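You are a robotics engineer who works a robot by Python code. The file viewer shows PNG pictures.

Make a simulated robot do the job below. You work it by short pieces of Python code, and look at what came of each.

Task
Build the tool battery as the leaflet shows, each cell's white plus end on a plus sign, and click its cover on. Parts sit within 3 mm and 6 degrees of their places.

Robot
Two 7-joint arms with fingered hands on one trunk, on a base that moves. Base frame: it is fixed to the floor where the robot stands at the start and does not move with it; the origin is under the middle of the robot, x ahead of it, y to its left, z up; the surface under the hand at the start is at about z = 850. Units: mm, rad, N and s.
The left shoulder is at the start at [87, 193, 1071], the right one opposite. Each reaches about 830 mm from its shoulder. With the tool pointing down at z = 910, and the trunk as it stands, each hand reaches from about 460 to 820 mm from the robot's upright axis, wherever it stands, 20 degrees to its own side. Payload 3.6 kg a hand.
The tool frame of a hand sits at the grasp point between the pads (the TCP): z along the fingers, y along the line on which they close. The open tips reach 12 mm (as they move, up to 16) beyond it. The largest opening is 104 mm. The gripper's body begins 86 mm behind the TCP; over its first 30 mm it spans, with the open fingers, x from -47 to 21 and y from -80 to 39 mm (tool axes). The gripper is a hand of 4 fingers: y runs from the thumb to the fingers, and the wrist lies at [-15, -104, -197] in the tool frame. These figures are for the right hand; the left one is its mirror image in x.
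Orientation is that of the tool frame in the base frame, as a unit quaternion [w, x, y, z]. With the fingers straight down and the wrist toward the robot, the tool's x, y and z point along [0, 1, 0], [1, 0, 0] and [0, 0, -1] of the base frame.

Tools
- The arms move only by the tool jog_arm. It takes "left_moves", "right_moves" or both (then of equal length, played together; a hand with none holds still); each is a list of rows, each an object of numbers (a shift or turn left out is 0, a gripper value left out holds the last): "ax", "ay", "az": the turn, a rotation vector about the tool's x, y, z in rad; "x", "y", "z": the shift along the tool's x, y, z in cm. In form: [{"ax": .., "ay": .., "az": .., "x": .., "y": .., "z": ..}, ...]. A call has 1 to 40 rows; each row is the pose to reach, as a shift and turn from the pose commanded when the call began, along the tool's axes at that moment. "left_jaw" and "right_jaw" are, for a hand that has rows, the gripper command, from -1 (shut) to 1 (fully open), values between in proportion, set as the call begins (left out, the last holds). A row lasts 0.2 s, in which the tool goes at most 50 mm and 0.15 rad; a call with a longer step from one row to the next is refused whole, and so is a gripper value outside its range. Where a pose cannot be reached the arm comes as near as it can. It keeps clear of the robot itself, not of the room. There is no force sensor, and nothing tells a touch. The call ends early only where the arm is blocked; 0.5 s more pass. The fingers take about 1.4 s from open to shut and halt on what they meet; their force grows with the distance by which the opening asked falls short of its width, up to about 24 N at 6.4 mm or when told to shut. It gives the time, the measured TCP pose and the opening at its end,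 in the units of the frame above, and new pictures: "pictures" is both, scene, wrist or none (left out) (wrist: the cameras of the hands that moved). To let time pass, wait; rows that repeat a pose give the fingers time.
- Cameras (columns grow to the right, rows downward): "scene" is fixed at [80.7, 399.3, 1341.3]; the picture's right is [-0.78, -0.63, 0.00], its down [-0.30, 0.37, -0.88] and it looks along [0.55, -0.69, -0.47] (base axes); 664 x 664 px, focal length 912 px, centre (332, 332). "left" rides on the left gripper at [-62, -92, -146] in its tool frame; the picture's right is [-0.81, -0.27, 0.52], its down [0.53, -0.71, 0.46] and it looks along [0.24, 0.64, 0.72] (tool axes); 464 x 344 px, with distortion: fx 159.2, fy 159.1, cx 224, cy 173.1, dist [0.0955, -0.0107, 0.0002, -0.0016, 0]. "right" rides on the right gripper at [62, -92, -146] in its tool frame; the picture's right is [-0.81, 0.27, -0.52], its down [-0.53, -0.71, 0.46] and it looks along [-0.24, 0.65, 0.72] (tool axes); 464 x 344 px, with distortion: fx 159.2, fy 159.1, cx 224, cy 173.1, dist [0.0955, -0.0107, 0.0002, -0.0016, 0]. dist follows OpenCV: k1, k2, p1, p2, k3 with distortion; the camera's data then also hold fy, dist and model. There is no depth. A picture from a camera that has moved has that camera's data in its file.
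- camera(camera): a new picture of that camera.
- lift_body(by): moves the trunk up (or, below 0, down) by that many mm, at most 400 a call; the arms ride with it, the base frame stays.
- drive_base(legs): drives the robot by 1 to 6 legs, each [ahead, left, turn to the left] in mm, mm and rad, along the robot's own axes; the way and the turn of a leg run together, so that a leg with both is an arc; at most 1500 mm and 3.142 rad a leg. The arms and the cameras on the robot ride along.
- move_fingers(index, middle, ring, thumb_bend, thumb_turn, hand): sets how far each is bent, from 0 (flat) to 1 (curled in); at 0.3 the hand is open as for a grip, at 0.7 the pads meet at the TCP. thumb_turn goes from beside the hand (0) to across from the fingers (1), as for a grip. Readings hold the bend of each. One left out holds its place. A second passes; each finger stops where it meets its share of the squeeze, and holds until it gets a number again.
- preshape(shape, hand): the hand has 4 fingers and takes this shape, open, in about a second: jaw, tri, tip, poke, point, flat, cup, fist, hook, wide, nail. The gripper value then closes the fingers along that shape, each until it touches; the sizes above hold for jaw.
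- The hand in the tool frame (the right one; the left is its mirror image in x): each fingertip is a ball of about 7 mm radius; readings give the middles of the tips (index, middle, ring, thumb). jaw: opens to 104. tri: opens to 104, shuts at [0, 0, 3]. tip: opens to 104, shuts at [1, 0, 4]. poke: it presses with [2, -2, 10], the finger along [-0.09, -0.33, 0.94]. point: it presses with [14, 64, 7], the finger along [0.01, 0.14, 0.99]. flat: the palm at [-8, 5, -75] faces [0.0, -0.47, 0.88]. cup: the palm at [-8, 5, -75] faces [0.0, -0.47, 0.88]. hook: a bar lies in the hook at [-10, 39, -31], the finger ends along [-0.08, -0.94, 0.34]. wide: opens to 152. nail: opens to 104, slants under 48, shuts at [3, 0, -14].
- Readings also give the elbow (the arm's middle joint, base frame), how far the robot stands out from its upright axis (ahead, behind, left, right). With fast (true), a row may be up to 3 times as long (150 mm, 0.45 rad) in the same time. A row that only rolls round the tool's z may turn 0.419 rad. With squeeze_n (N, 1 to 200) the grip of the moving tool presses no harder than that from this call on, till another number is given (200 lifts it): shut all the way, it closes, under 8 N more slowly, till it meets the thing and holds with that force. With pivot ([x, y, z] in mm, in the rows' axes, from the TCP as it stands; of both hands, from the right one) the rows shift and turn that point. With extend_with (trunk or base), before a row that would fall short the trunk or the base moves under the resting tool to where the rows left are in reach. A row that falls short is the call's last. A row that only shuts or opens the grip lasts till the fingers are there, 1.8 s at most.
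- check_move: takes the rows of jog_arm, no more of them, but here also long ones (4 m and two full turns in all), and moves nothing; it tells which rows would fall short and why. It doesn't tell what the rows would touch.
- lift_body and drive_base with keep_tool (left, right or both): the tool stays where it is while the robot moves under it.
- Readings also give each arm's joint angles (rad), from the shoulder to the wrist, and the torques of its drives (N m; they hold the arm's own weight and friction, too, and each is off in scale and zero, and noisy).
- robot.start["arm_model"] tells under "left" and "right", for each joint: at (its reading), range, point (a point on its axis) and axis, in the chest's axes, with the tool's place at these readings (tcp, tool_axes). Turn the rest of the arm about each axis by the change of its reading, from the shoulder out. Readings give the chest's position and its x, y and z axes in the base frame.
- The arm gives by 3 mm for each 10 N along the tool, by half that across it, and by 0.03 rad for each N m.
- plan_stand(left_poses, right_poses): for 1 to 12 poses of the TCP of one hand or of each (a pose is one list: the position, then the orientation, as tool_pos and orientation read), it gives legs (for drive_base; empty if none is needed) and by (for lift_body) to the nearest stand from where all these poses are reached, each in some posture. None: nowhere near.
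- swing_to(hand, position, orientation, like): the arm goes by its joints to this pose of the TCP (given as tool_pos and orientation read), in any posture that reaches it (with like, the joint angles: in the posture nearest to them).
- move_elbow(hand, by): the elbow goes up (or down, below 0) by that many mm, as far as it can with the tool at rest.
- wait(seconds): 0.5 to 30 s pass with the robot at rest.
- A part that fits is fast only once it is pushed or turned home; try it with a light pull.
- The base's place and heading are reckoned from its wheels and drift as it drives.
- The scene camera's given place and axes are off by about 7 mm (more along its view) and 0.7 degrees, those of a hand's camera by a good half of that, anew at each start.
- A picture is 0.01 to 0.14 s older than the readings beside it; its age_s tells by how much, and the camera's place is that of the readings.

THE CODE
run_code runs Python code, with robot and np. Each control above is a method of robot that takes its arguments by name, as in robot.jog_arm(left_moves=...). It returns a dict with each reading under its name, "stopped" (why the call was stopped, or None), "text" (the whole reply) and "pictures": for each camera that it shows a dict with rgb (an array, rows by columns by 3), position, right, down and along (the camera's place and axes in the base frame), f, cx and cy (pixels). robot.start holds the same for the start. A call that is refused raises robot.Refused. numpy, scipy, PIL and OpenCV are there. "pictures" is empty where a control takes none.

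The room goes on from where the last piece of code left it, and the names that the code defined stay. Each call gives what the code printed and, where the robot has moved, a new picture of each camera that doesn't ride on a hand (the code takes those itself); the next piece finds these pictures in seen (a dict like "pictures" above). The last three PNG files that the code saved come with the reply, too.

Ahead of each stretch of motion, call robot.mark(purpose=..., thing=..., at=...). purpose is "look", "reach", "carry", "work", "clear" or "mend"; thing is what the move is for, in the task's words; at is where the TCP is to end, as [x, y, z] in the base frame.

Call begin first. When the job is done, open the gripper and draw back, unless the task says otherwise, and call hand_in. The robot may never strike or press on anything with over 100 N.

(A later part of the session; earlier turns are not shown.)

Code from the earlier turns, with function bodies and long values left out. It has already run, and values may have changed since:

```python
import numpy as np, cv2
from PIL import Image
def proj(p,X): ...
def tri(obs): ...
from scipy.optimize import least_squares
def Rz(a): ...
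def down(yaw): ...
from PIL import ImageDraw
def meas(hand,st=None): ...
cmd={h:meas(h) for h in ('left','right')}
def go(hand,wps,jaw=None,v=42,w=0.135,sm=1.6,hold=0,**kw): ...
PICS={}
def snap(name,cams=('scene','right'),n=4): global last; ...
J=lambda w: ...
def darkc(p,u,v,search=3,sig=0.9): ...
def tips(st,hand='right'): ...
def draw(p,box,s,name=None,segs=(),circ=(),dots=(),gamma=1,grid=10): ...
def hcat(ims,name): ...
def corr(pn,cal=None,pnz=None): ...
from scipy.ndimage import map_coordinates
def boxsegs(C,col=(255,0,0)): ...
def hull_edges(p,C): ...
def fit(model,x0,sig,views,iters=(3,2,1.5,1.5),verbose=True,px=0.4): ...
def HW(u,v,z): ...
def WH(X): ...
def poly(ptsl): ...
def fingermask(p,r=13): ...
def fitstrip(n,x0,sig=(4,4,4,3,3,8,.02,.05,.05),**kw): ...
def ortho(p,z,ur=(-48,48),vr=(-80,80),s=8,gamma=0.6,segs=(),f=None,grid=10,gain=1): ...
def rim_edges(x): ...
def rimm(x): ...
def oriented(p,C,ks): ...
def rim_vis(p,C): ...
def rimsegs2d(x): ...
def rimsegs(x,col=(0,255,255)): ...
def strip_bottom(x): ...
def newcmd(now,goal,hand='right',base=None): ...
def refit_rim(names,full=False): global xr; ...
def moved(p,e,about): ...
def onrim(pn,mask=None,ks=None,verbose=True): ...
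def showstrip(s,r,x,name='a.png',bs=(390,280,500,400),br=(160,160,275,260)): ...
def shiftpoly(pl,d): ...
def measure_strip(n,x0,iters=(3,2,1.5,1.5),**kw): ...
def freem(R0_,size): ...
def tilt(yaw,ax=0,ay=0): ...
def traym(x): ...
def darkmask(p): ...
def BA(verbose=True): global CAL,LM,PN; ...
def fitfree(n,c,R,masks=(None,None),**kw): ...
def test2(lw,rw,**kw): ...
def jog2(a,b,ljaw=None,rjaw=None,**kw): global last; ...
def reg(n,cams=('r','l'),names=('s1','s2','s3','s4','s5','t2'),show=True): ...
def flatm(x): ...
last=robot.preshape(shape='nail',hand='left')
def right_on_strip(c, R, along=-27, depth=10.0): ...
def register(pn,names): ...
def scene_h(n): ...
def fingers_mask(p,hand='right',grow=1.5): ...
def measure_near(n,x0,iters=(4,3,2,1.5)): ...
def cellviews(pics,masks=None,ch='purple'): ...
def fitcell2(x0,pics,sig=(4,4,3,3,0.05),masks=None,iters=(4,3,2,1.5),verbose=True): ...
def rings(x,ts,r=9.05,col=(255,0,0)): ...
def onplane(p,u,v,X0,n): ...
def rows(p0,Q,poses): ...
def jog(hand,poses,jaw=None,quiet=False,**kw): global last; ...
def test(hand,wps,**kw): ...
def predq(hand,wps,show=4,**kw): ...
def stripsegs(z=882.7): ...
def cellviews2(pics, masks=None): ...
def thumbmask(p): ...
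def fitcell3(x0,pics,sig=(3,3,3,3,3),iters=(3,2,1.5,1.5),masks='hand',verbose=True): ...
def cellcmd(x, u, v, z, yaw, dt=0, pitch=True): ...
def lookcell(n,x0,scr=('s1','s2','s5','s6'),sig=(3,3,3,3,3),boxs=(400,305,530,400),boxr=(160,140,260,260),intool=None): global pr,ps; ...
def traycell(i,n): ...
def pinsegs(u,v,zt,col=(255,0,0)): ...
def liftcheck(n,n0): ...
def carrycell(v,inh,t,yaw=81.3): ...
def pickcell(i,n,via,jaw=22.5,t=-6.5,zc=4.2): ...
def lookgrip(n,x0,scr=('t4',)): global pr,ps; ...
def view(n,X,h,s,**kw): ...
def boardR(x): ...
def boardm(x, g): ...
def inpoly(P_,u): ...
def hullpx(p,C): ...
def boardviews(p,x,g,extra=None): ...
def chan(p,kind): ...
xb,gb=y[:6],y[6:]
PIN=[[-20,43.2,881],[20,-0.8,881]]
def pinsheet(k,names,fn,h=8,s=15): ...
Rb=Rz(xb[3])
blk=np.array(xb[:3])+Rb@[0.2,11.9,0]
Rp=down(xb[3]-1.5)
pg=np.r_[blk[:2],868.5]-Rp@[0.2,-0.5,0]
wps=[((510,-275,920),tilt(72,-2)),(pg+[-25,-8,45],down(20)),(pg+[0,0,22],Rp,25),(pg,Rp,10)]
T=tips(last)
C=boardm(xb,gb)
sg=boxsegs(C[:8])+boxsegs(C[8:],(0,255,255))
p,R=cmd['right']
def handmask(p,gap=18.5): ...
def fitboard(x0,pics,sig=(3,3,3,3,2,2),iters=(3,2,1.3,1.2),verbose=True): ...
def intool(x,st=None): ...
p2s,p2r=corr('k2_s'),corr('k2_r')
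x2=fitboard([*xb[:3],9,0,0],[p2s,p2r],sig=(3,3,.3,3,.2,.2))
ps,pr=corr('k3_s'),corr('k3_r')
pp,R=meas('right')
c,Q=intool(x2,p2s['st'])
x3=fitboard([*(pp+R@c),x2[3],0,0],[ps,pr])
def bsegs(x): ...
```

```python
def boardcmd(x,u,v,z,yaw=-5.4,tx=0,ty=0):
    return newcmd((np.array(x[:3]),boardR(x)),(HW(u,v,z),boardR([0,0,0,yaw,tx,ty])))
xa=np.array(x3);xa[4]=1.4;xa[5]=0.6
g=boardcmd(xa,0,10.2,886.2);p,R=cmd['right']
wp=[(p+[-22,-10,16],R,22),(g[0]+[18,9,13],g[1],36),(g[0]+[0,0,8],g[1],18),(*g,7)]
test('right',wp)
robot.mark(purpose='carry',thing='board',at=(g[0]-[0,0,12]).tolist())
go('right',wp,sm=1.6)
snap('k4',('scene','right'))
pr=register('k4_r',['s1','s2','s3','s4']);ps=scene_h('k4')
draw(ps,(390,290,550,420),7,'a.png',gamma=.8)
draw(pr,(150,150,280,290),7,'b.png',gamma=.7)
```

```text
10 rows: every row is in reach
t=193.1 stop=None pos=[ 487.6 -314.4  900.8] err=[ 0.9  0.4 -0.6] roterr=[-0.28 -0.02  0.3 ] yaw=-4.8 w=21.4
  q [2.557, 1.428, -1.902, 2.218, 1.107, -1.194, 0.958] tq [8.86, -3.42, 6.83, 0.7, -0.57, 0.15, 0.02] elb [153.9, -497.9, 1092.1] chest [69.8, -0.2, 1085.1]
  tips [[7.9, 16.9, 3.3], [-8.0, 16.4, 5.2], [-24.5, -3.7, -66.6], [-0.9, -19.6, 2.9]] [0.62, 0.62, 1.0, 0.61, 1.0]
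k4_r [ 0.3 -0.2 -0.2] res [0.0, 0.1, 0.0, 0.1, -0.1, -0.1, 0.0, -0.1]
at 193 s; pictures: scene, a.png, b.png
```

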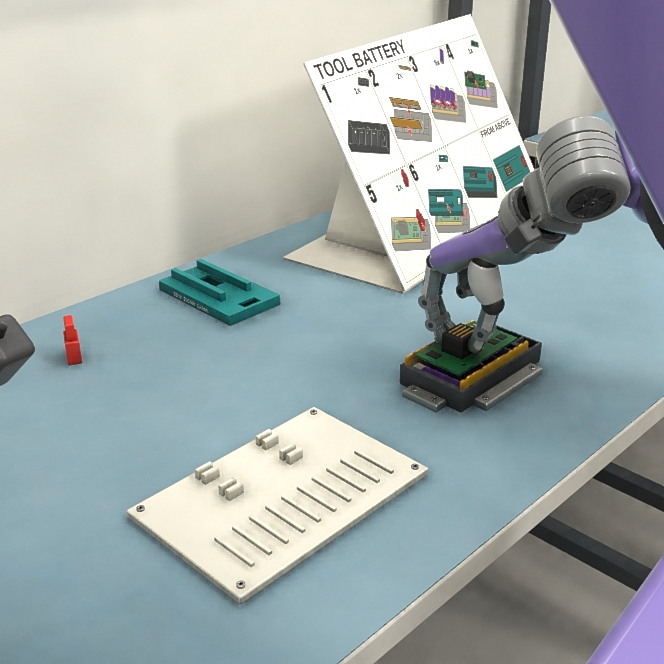

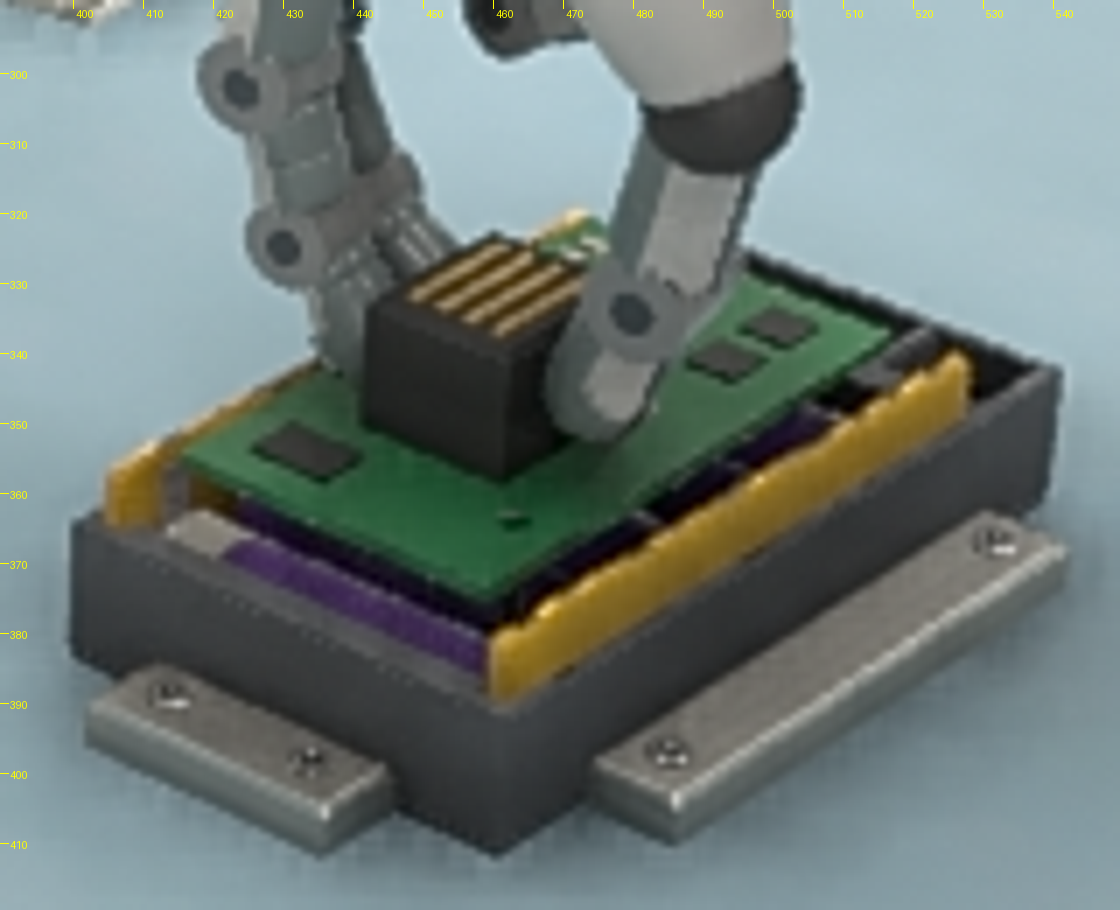

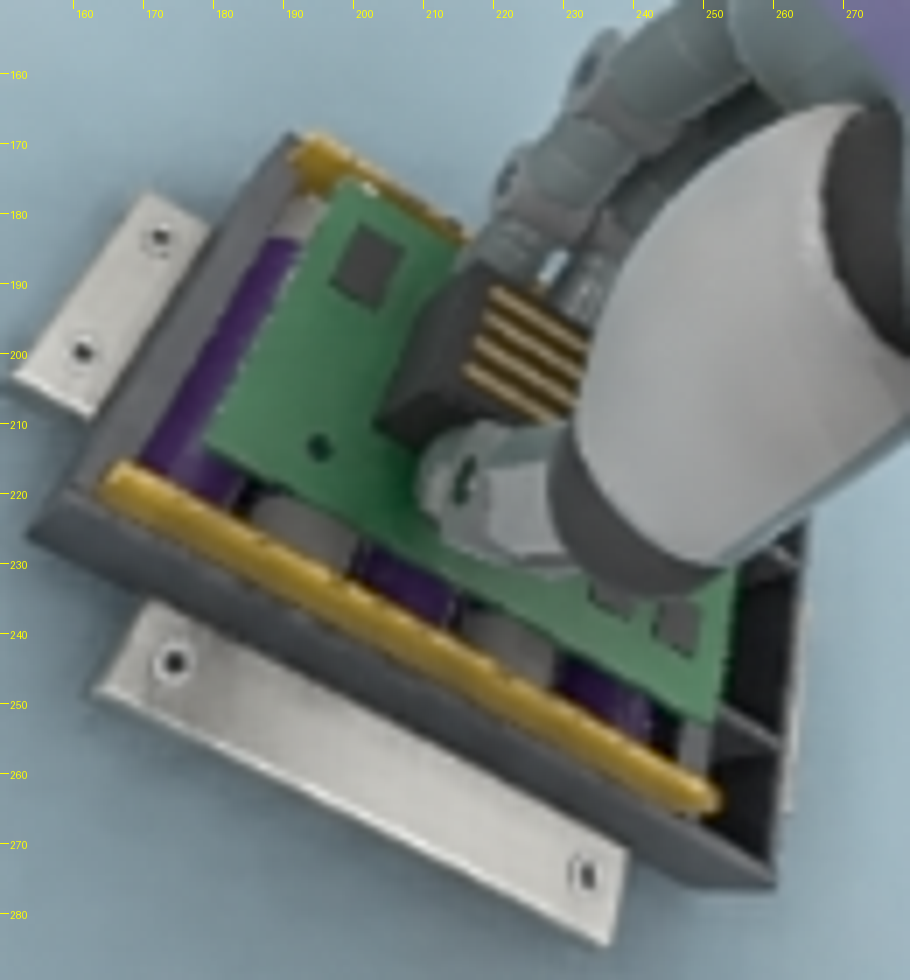

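```python
def fitboard2(x0,pics,sig=(2,2,2,1.5,1.5,1.5),iters=(2.5,1.5,1.2,1.2),free=True):
    V=[]
    for p in pics:
        C=boardm(x0,gb);Hb=hullpx(p,C[8:]);hm=handmask(p)
        m1=(lambda Hb,hm:lambda u:inpoly(Hb,u)>-2 or hm(u))(Hb,hm)
        def e1(p,C):
            top=[1,5,7,3];cen=proj(p,C[top].mean(0))[0];out=[]
            for k in range(4):
                i,j=top[k],top[(k+1)%4];a,b=proj(p,[C[i],C[j]]);t=b-a
                out.append((i,j) if np.array([t[1],-t[0]])@((a+b)/2-cen)>0 else (j,i))
            return out
        def e2(p,C):
            out=[]
            for i,j in hull_edges(p,C[8:]):
                if i%2==0 and j%2==0: out.append((j+8,i+8))
            return out
        V+=[(p,'green',e1,5,m1),(p,'green',e2,5,hm)]
    def model(y):
        g=np.array(gb);g[0]+=y[6];g[1]+=y[7];g[5]+=y[8];g[6]+=y[8];return boardm(y[:6],g)
    y=fit(model,[*x0,-0.3,-0.3,0],[*sig,.4,.4,.4],V,iters=iters)
    x=y[:6];R=boardR(x)
    print('centre',WH(x[:3]).round(2),'holes',[WH(x[:3]+R@h).round(2).tolist() for h in([-20,33,0],[20,-11,0])])
    hs=[]
    for p in pics:
        uv=proj(p,x[:3]+R@[-20,33,0])[0];c_=darkc(p,*uv,search=2,sig=1.0);hs.append((p,*c_));print('  hole px off',(c_-uv).round(2))
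    if len(hs)>1: print('  hole tri',WH(tri(hs)[0]).round(2))
    return x
x4=fitboard2([*HW(0,10.2,886),-5.4,0,0],[ps,pr])
for pics in ([ps],[pr]): fitboard2(x4,pics,sig=(2,2,.05,1.5,.3,.3))
pins=[HW(*P_) for P_ in PIN]
draw(ps,(400,305,535,400),8,'a.png',gamma=.8,segs=bsegs(x4),dots=pins)
draw(pr,(165,165,270,270),9,'b.png',gamma=.7,segs=bsegs(x4),dots=pins)
```

```text
x [486.15, -327.19, 884.61, -5.84, -2.19, -1.04, 1.03, 0.91, -0.26]
  sd [0.12, 0.14, 0.13, 0.13, 0.14, 0.25, 0.22, 0.25, 0.25] n/med [(112, 0.33), (14, 0.9), (85, 0.15), (16, 0.21)]
centre [  1.58   8.64 884.61] holes [[-18.17, 41.76, 882.99], [21.49, -2.49, 885.39]]
  hole px off [ 0.54 -1.03]
  hole px off [0.33 0.03]
  hole tri [-18.69  41.76 884.4 ]
x [486.17, -327.41, 884.61, -6.59, -2.42, -0.99, 1.04, 0.61, -1.01]
  sd [0.1, 0.17, 0.05, 0.22, 0.17, 0.21, 0.23, 0.34, 0.31] n/med [(113, 0.3), (18, 0.71)]
centre [  1.62   8.42 884.61] holes [[-17.69, 41.79, 882.87], [21.38, -2.97, 885.42]]
  hole px off [ 0.76 -0.93]
x [485.94, -327.02, 884.62, -5.66, -2.15, -1.12, 0.39, 0.47, -0.19]
  sd [0.12, 0.13, 0.05, 0.16, 0.27, 0.28, 0.24, 0.26, 0.26] n/med [(85, 0.15), (16, 0.11)]
centre [  1.35   8.79 884.62] holes [[-18.49, 41.85, 882.99], [21.3, -2.28, 885.42]]
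  hole px off [ 0.52 -0.19]
at 193 s; pictures: a.png, b.png
```

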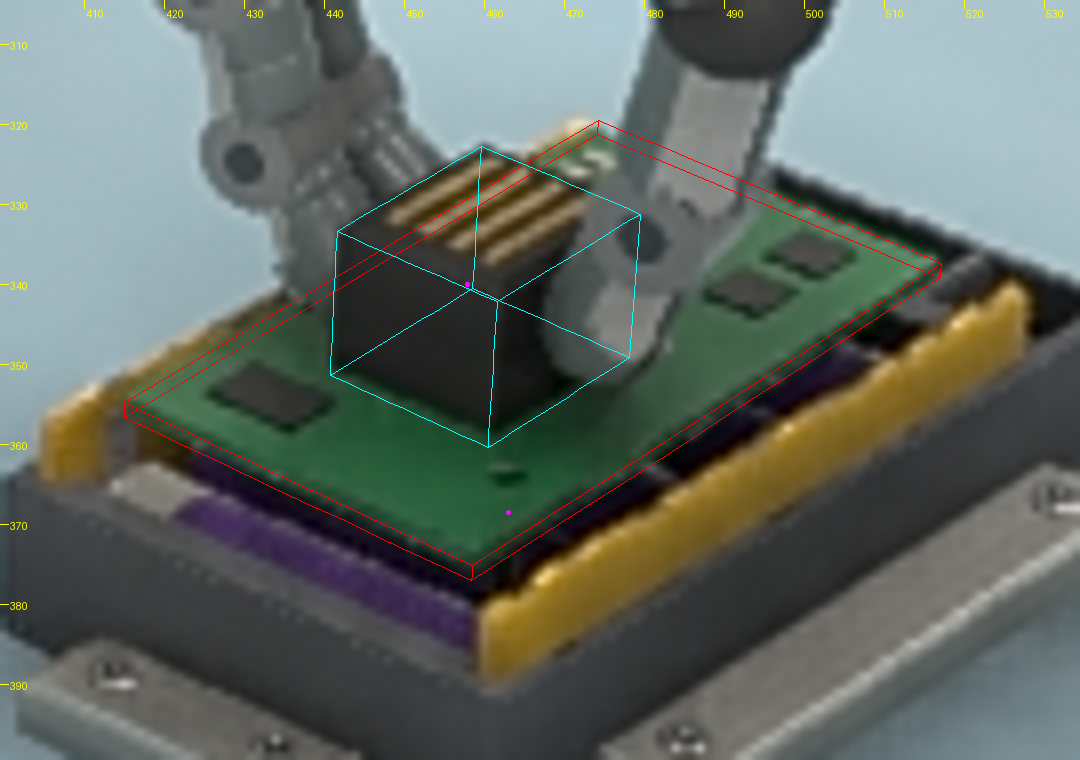

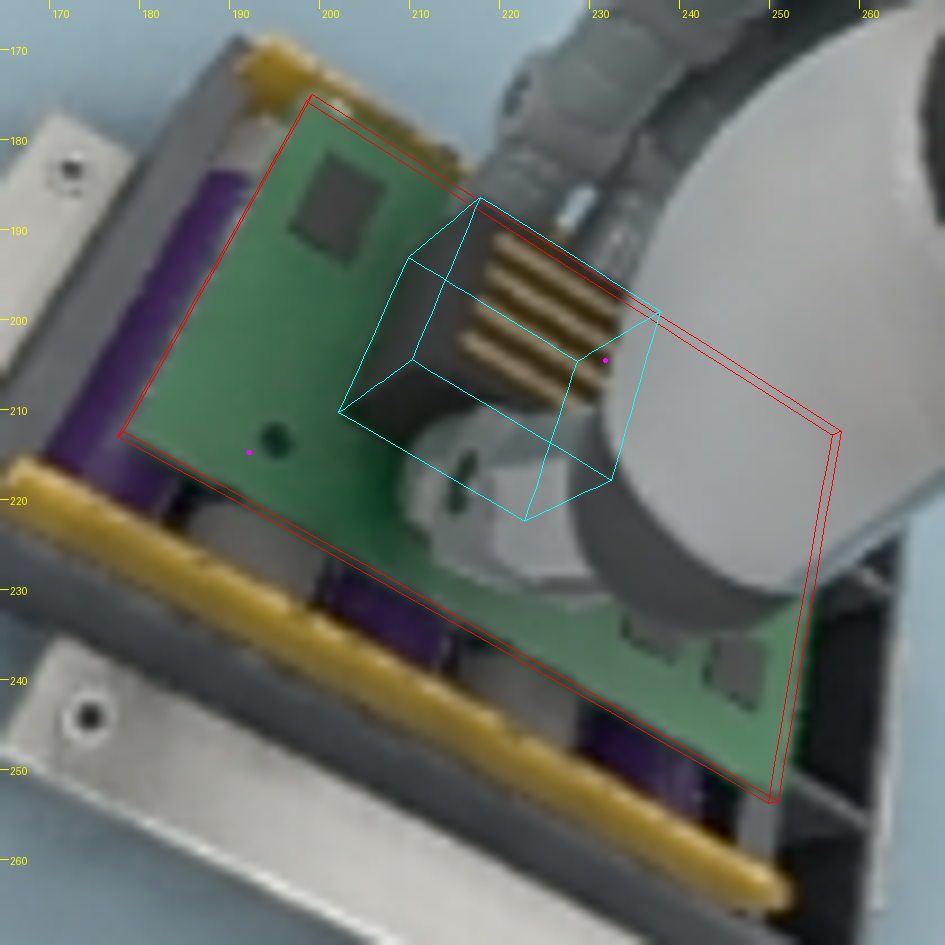

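```python
def rectify(p,x,h=0,s=8,box=(-30,30,-52,52)):
    R=boardR(x);v,u=np.meshgrid(np.arange(box[3],box[2],-1/s),np.arange(box[1],box[0],-1/s))
    X=np.array(x[:3])+np.c_[u.ravel(),v.ravel(),np.full(u.size,h)]@R.T;U=proj(p,X)
    im=np.stack([map_coordinates(p['rgb'][...,k],[U[:,1],U[:,0]],order=3).reshape(u.shape) for k in range(3)],-1)
    im=Image.fromarray((255*(np.clip(im,0,255)/255)**.7).astype(np.uint8));d=ImageDraw.Draw(im)
    for vv in range(-70,71,10): d.line([((box[3]-vv)*s,0),((box[3]-vv)*s,8)],fill=(255,255,0));d.text(((box[3]-vv)*s+2,8),str(vv),fill=(255,255,0))
    for uu in range(-50,51,10): d.line([(0,(box[1]-uu)*s),(8,(box[1]-uu)*s)],fill=(255,255,0));d.text((10,(box[1]-uu)*s-4),str(uu),fill=(255,255,0))
    return im
def vcat(ims,fn):
    W=Image.new('RGB',(max(i.width for i in ims),sum(i.height+3 for i in ims)));y=0
    for i in ims: W.paste(i,(0,y));y+=i.height+3
    W.save(fn)
xt=np.array([*xb[:4],0,0])
vcat([rectify(p2r,x2),rectify(corr('q12_l'),xt)],'a.png')
vcat([rectify(corr('g6_s'),xt),rectify(corr('g6_s'),xt,h=21.4)],'b.png')
vcat([rectify(p2r,x2,h=21.4),rectify(corr('q12_l'),xt,h=21.4)],'c.png')
```

```text
at 193 s; pictures: a.png, b.png, c.png
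```

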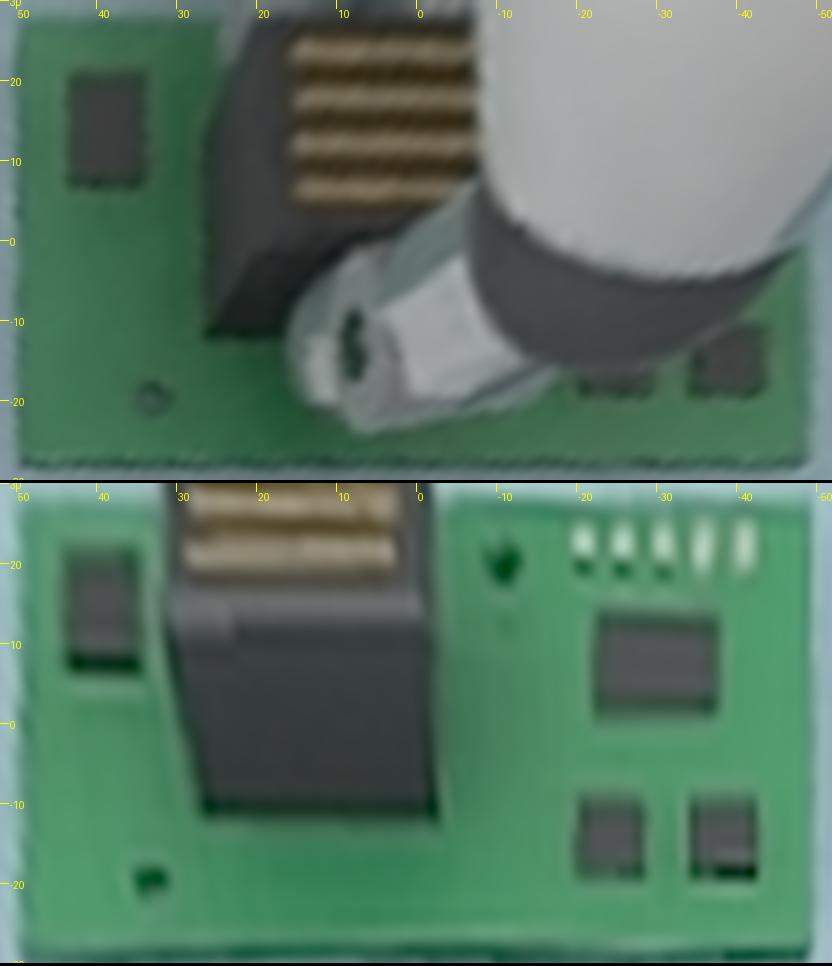

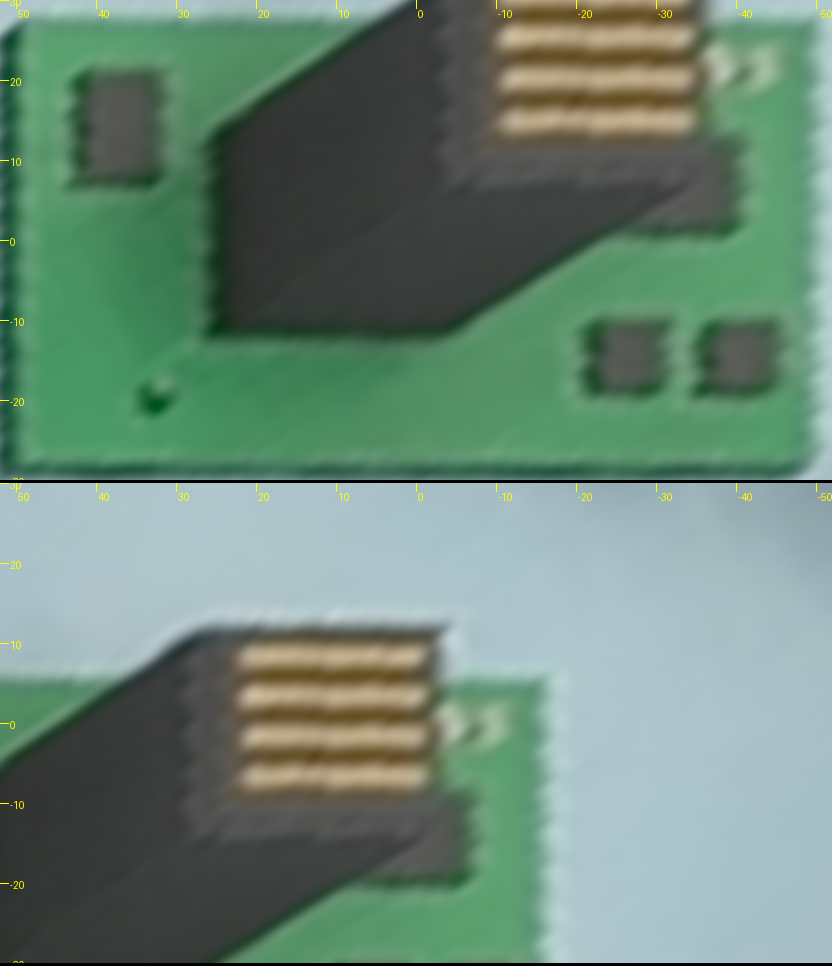

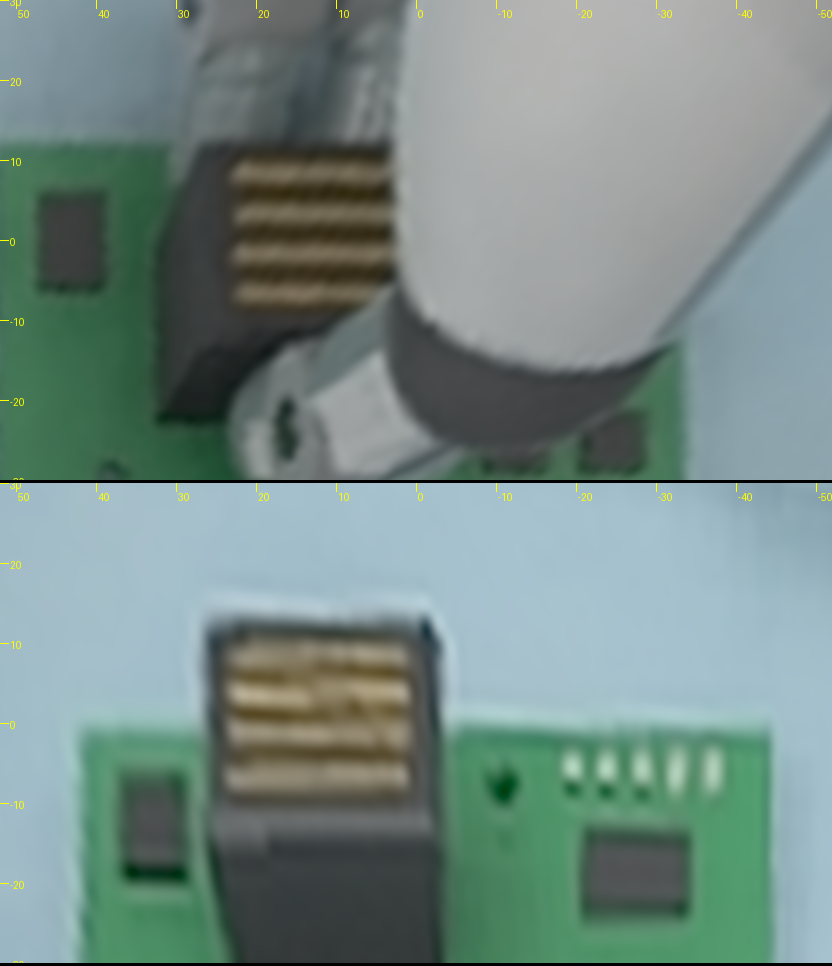

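```python
from scipy.ndimage import gaussian_filter
def grid3(u0,u1,v0,v1,h,st=0.8):
    u,v=np.meshgrid(np.arange(u0,u1+.01,st),np.arange(v0,v1+.01,st));return np.c_[u.ravel(),v.ravel(),np.full(u.size,h)]
def gimg(p,kind,s):
    a=p['rgb'].astype(float)
    if kind=='g': im=(a[...,1]-(a[...,0]+a[...,2])/2)/(a.mean(2)+15)
    elif kind=='l': im=np.log(a.mean(2)+10)
    elif kind=='r': im=(a[...,0]-a[...,2])
    else: im=chan(p,kind)
    return gaussian_filter(im,s)
def samp(im,p,X): U=proj(p,X);return map_coordinates(im,[U[:,1],U[:,0]],order=1)
def zs(a): return (a-a.mean())/(a.std()+1e-9)
def align(x0,sig,items,Rf,blurs=(1.6,1.0,0.6),verbose=True):
    # items: (ref picture, ref pose, picture, points in the part's frame, channel, weight)
    x=np.array(x0,float);x0=x.copy();sig=np.array(sig,float)
    for s in blurs:
        D=[]
        for pr_,xr_,p,G,k,w in items:
            sc=np.linalg.norm(np.array(xr_[:3])-pr_['position'])/np.linalg.norm(x[:3]-p['position'])
            D.append((zs(samp(gimg(pr_,k,s),pr_,np.array(xr_[:3])+G@Rf(xr_).T)),gimg(p,k,s*sc),p,G,w/np.sqrt(len(G))*20))
        def res(x): return np.concatenate([w*(zs(samp(im,p,x[:3]+G@Rf(x).T))-r) for r,im,p,G,w in D]+[(x-x0)/sig])
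        S=least_squares(res,x,diff_step=None,x_scale=1.0,method='trf',jac=lambda x:np.array([(res(x+e*.03)-res(x-e*.03))/.06 for e in np.eye(len(x))]).T,max_nfev=30);x=S.x
    if verbose: print('x',x.round(2).tolist(),'sd',np.sqrt(np.diag(np.linalg.inv(S.jac.T@S.jac))).round(2).tolist(),'ncc',[round(float((zs(samp(im,p,x[:3]+G@Rf(x).T))*r).mean()),2) for r,im,p,G,w in D])
    return x
REFS=corr('g6_s');REFR=p2r
def boarditems(ps,pr):
    it=[]
    if ps is not None: it+=[(REFS,xt,ps,grid3(4,24,30,47,0.5),'g',1),(REFS,xt,ps,grid3(-22.5,-6,-47,-19,0.5),'g',1),(REFS,xt,ps,grid3(-23,-16,28,38,0),'l',.5),(REFS,xt,ps,grid3(-8,11,8,26,22),'l',1),(REFS,xt,ps,grid3(-15,10,21,31,0),'g',.7)]
    if pr is not None: it+=[(REFR,x2,pr,grid3(4,24,31,47,0.5),'g',1),(REFR,x2,pr,grid3(-23,-13,-47,-31,0.5),'g',1),(REFR,x2,pr,grid3(-23.5,-16,29,37,0),'l',.6),(REFR,x2,pr,grid3(-8,11,7,26,22),'l',1),(REFR,x2,pr,grid3(-15,10,23,30,0),'g',.7)]
    return it
def holes(x): R=boardR(x);return [WH(x[:3]+R@h).round(2).tolist() for h in([-20,33,0],[20,-11,0])]
x4=align([*HW(1,9.5,886),-5.4,0,0],(3,3,3,2,2,2),boarditems(ps,pr),boardR);print(WH(x4[:3]).round(2),holes(x4))
y=align(x4,(3,3,.03,2,2,2),boarditems(ps,None),boardR);print('scene',WH(y[:3]).round(2),holes(y))
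y=align(x4,(3,3,3,2,2,2),boarditems(None,pr),boardR);print('right',WH(y[:3]).round(2),holes(y))
for n in('k3',):
    y=align(x3,(3,3,3,2,2,2),boarditems(corr(n+'_s'),corr(n+'_r')),boardR)
draw(ps,(400,305,535,400),8,'a.png',gamma=.8,segs=bsegs(x4),dots=pins)
```

```text
x [485.65, -326.49, 885.66, -5.26, -0.74, -0.07] sd [0.09, 0.1, 0.09, 0.13, 0.11, 0.18] ncc [0.93, 0.71, 0.92, 0.93, 0.98, 0.99, 0.98, 0.89, 0.98, 0.99]
[  1.     9.3  885.66] [[-19.07, 42.24, 885.21], [21.03, -1.65, 885.83]]
x [485.69, -326.24, 885.66, -5.44, -0.61, -0.07] sd [0.1, 0.13, 0.03, 0.18, 0.13, 0.22] ncc [0.94, 0.71, 0.9, 0.94, 0.99]
scene [  1.03   9.55 885.66] [[-18.95, 42.56, 885.29], [21.02, -1.47, 885.81]]
x [484.93, -326.26, 886.78, -5.26, -1.21, -0.02] sd [0.24, 0.19, 0.37, 0.21, 0.26, 0.32] ncc [0.99, 0.99, 0.93, 0.98, 1.0]
right [  0.27   9.45 886.78] [[-19.81, 42.4, 886.07], [20.3, -1.5, 887.02]]
x [669.94, -226.65, 881.15, 8.47, 1.64, 0.38] sd [0.1, 0.08, 0.08, 0.13, 0.1, 0.17] ncc [0.96, 0.77, 0.82, 0.92, 0.99, 1.0, 0.97, 0.96, 0.96, 1.0]
at 193 s; pictures: a.png
```

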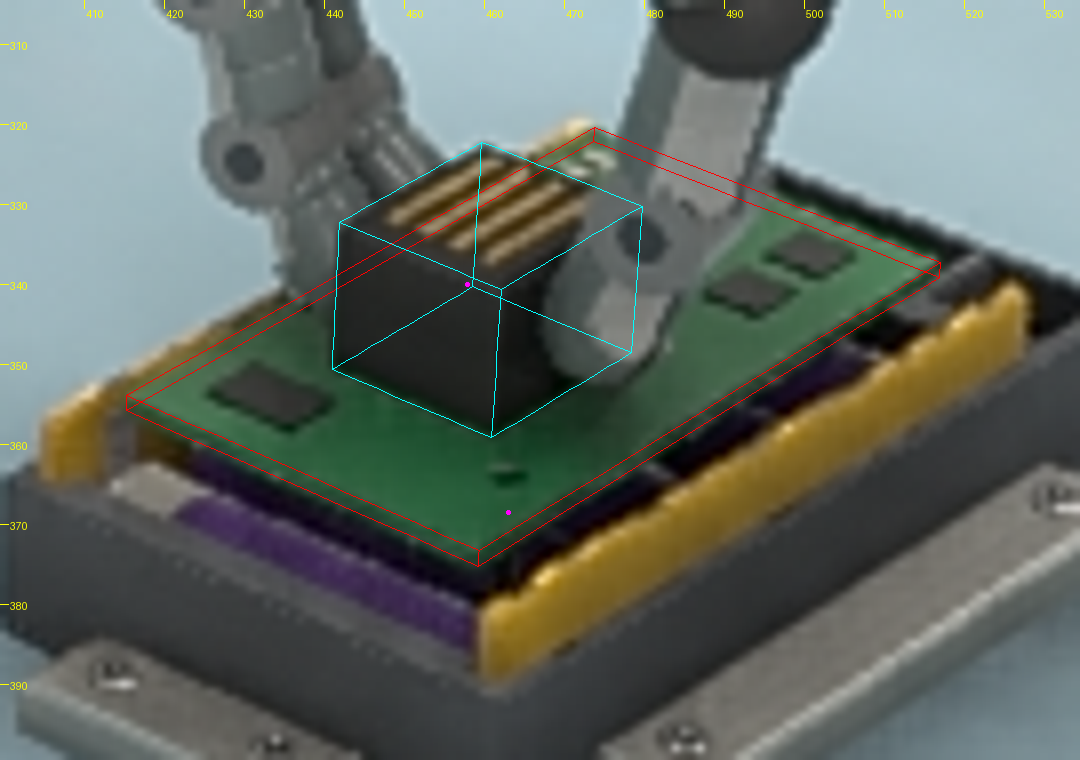

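```python
xa=np.array([*HW(0.8,9.5,885.9),-5.3,-0.7,0])
g=boardcmd(xa,0,10.2,883.4)
go('right',[(*g,3)],sm=1.0)
def lookboard(n,x0):
    global ps,pr
    snap(n,('scene','right'));pr=register(n+'_r',['s1','s2','s3','s4']);ps=scene_h(n)
    x=align(x0,(3,3,3,2,2,2),boarditems(ps,pr),boardR);print(WH(x[:3]).round(2),holes(x))
    y=align(x,(3,3,3,2,2,2),boarditems(None,pr),boardR,verbose=False);print('right',WH(y[:3]).round(2),holes(y))
    hcat([draw(ps,(445,352,480,387),16,gamma=.7,dots=pins,grid=5),draw(pr,(178,197,213,232),16,gamma=.6,dots=pins,grid=5)],'b.png')
    draw(ps,(395,305,545,415),7,'a.png',gamma=.8)
    return x
x5=lookboard('k5',[*HW(0,10.2,883.4),-5.4,0,0])
```

```text
t=194.0 stop=None pos=[ 486.8 -314.9  899.5] err=[ 0.8 -0.7  0.5] roterr=[-0.16  0.   -0.16] yaw=-5.3 w=21.4
  q [2.552, 1.436, -1.901, 2.224, 1.103, -1.185, 0.972] tq [8.57, -3.45, 6.86, 0.93, -0.65, 0.21, 0.01] elb [151.6, -498.7, 1091.0] chest [69.7, -0.2, 1085.1]
  tips [[7.9, 16.9, 3.3], [-8.0, 16.4, 5.2], [-24.5, -3.7, -66.6], [-0.9, -19.6, 2.9]] [0.62, 0.63, 1.0, 0.61, 1.0]
k5_r [ 0.6  1.4 -0.6] res [0.1, 0.2, -0.0, 0.1, -0.2, 0.0, -0.1, -0.3]
x [484.31, -325.97, 883.27, -5.85, -0.11, -0.22] sd [0.09, 0.1, 0.09, 0.13, 0.11, 0.17] ncc [0.96, 0.77, 0.95, 0.92, 0.98, 0.99, 0.98, 0.84, 0.98, 0.99]
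[ -0.37   9.69 883.27] [[-20.1, 42.84, 883.13], [19.54, -1.47, 883.37]]
right [ -1.12   9.98 884.59] [[-20.99, 43.06, 884.18], [18.83, -1.1, 884.78]]
at 194 s; pictures: scene, b.png, a.png
```

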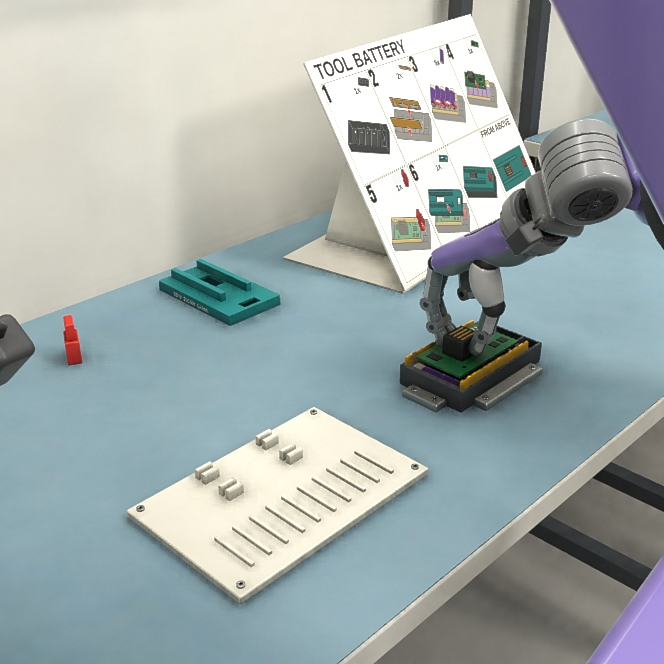

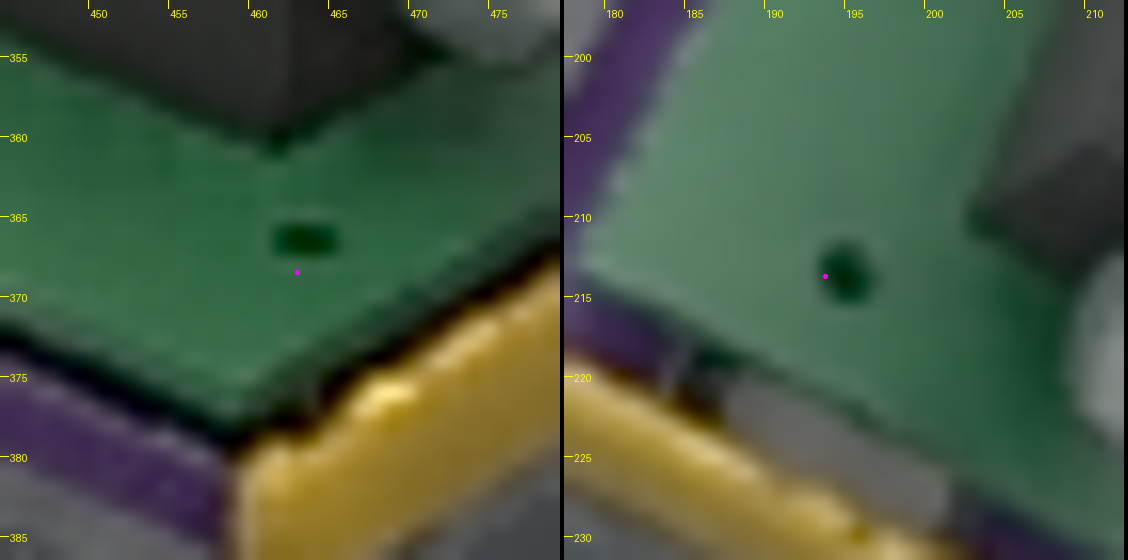

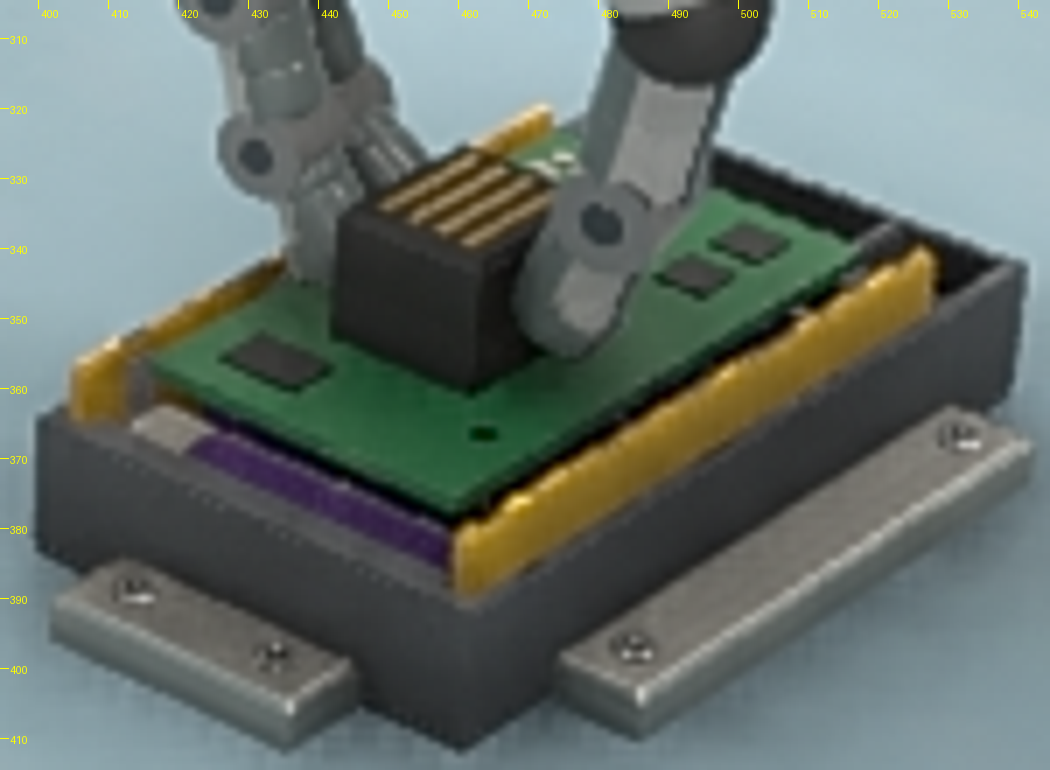

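```python
xa=np.array(x5);xa[4:]=0
g1=boardcmd(xa,0.05,10.15,883.0,yaw=-5.5);g=boardcmd(xa,0.05,10.15,879.0,yaw=-5.5)
go('right',[(*g1,0.8),(*g,1.6)],sm=0.6)
x6=lookboard('k6',[*HW(0,10.2,880),-5.4,0,0])
```

```text
t=195.0 stop=None pos=[ 486.8 -313.   894.5] err=[ 0.4  0.8 -0.2] roterr=[-0.16  0.    0.05] yaw=-4.8 w=21.3
  q [2.541, 1.433, -1.904, 2.222, 1.098, -1.175, 0.97] tq [8.65, -2.43, 6.62, 1.34, -0.77, 0.31, 0.12] elb [156.1, -499.1, 1088.7] chest [69.8, -0.2, 1085.1]
  tips [[7.9, 16.9, 3.3], [-8.0, 16.4, 5.2], [-24.5, -3.7, -66.6], [0.2, -19.2, 3.0]] [0.62, 0.63, 1.0, 0.61, 1.0]
k6_r [-0.6  0.4 -0.3] res [-0.0, 0.0, -0.1, 0.1, 0.0, -0.0, -0.0, -0.0]
x [484.28, -324.2, 880.76, -5.24, -0.55, -0.28] sd [0.09, 0.1, 0.09, 0.13, 0.11, 0.18] ncc [0.96, 0.67, 0.54, 0.92, 0.99, 0.98, 0.98, 0.81, 0.97, 0.99]
[ -0.57  11.45 880.76] [[-20.66, 44.39, 880.35], [19.46, 0.5, 880.97]]
right [ -1.04  11.33 881.33] [[-21.38, 44.13, 880.92], [19.07, 0.54, 881.48]]
at 195 s; pictures: scene, b.png, a.png
```

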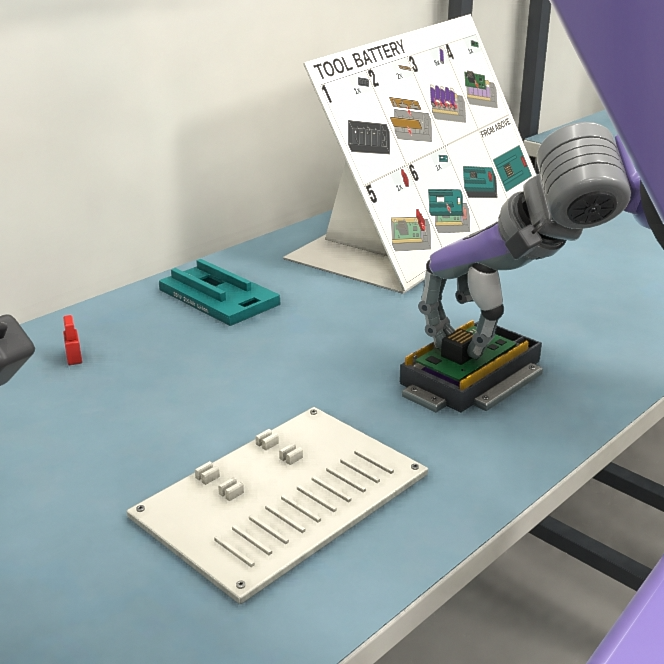

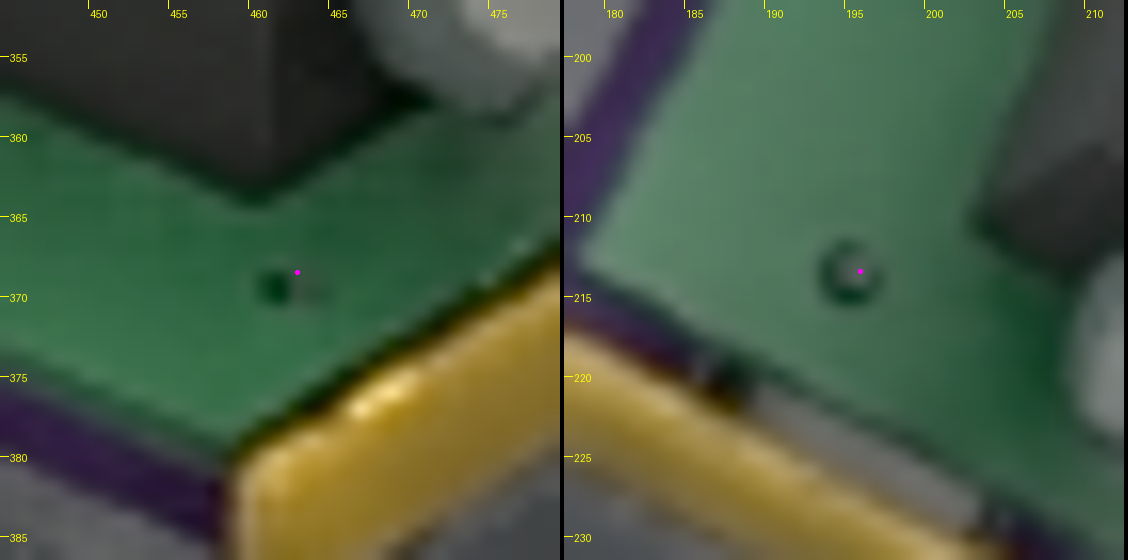

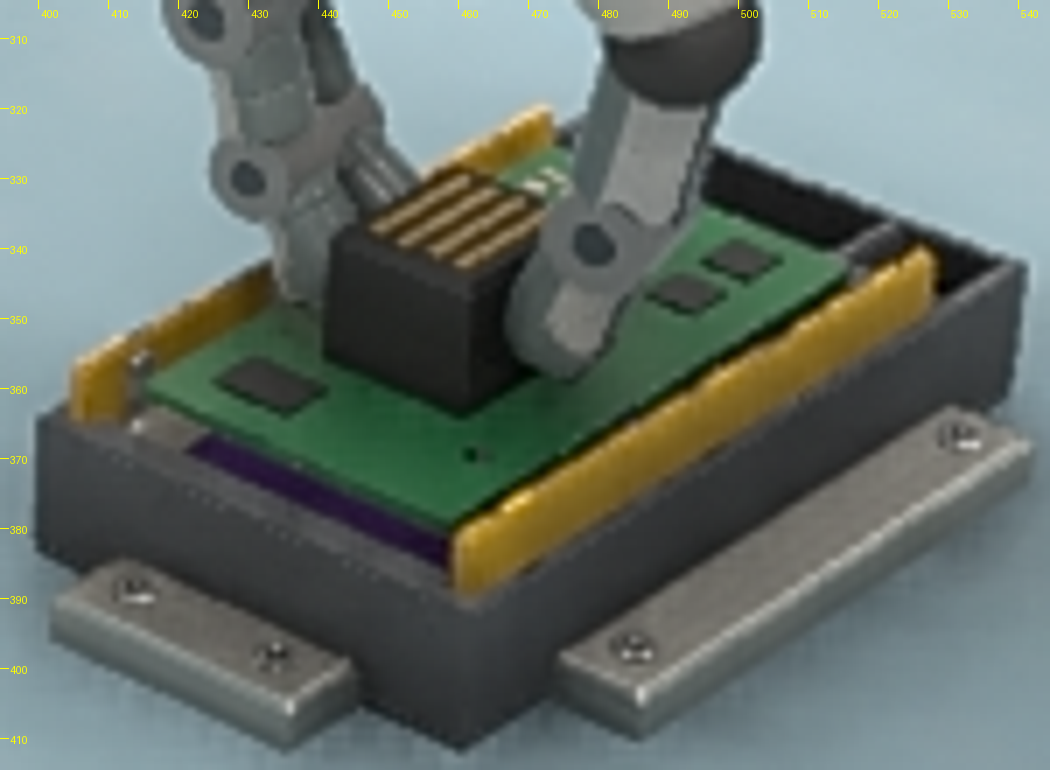

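```python
xa=np.array(x6);xa[4:]=[-0.3,0]
g1=boardcmd(xa,-0.2,10.7,879.5,yaw=-5.35);g=boardcmd(xa,-0.2,10.7,873.8,yaw=-5.35)
go('right',[(*g1,1.2),(*g,2.0)],sm=0.6)
x7=lookboard('k7',[*HW(0,10.4,874.5),-5.4,0,0])
```

```text
t=196.2 stop=None pos=[ 487.  -314.1  889.5] err=[0.3 0.5 1.7] roterr=[ 0.34 -0.16  0.17] yaw=-4.8 w=21.3
  q [2.524, 1.447, -1.908, 2.222, 1.087, -1.148, 0.97] tq [7.28, -1.79, 5.54, 1.78, -0.39, -0.05, -0.01] elb [151.5, -498.8, 1087.0] chest [69.5, -0.1, 1085.1]
  tips [[7.9, 16.9, 3.3], [-8.0, 16.4, 5.2], [-24.5, -3.7, -66.6], [0.2, -19.2, 3.0]] [0.62, 0.63, 1.0, 0.61, 1.0]
k7_r [-0.1  0.6  0.1] res [0.0, 0.1, -0.1, -0.1, -0.1, 0.0, 0.2, -0.1]
x [483.89, -325.59, 874.29, -5.26, 0.27, 0.1] sd [0.09, 0.1, 0.09, 0.12, 0.11, 0.17] ncc [0.96, 0.68, 0.81, 0.91, 0.9, 0.99, 0.98, 0.88, 0.98, 0.99]
[ -0.82  10.03 874.29] [[-20.9, 42.98, 874.48], [19.2, -0.92, 874.2]]
right [ -0.9    9.84 874.36] [[-20.99, 42.78, 874.35], [19.13, -1.11, 874.36]]
at 196 s; pictures: scene, b.png, a.png
```

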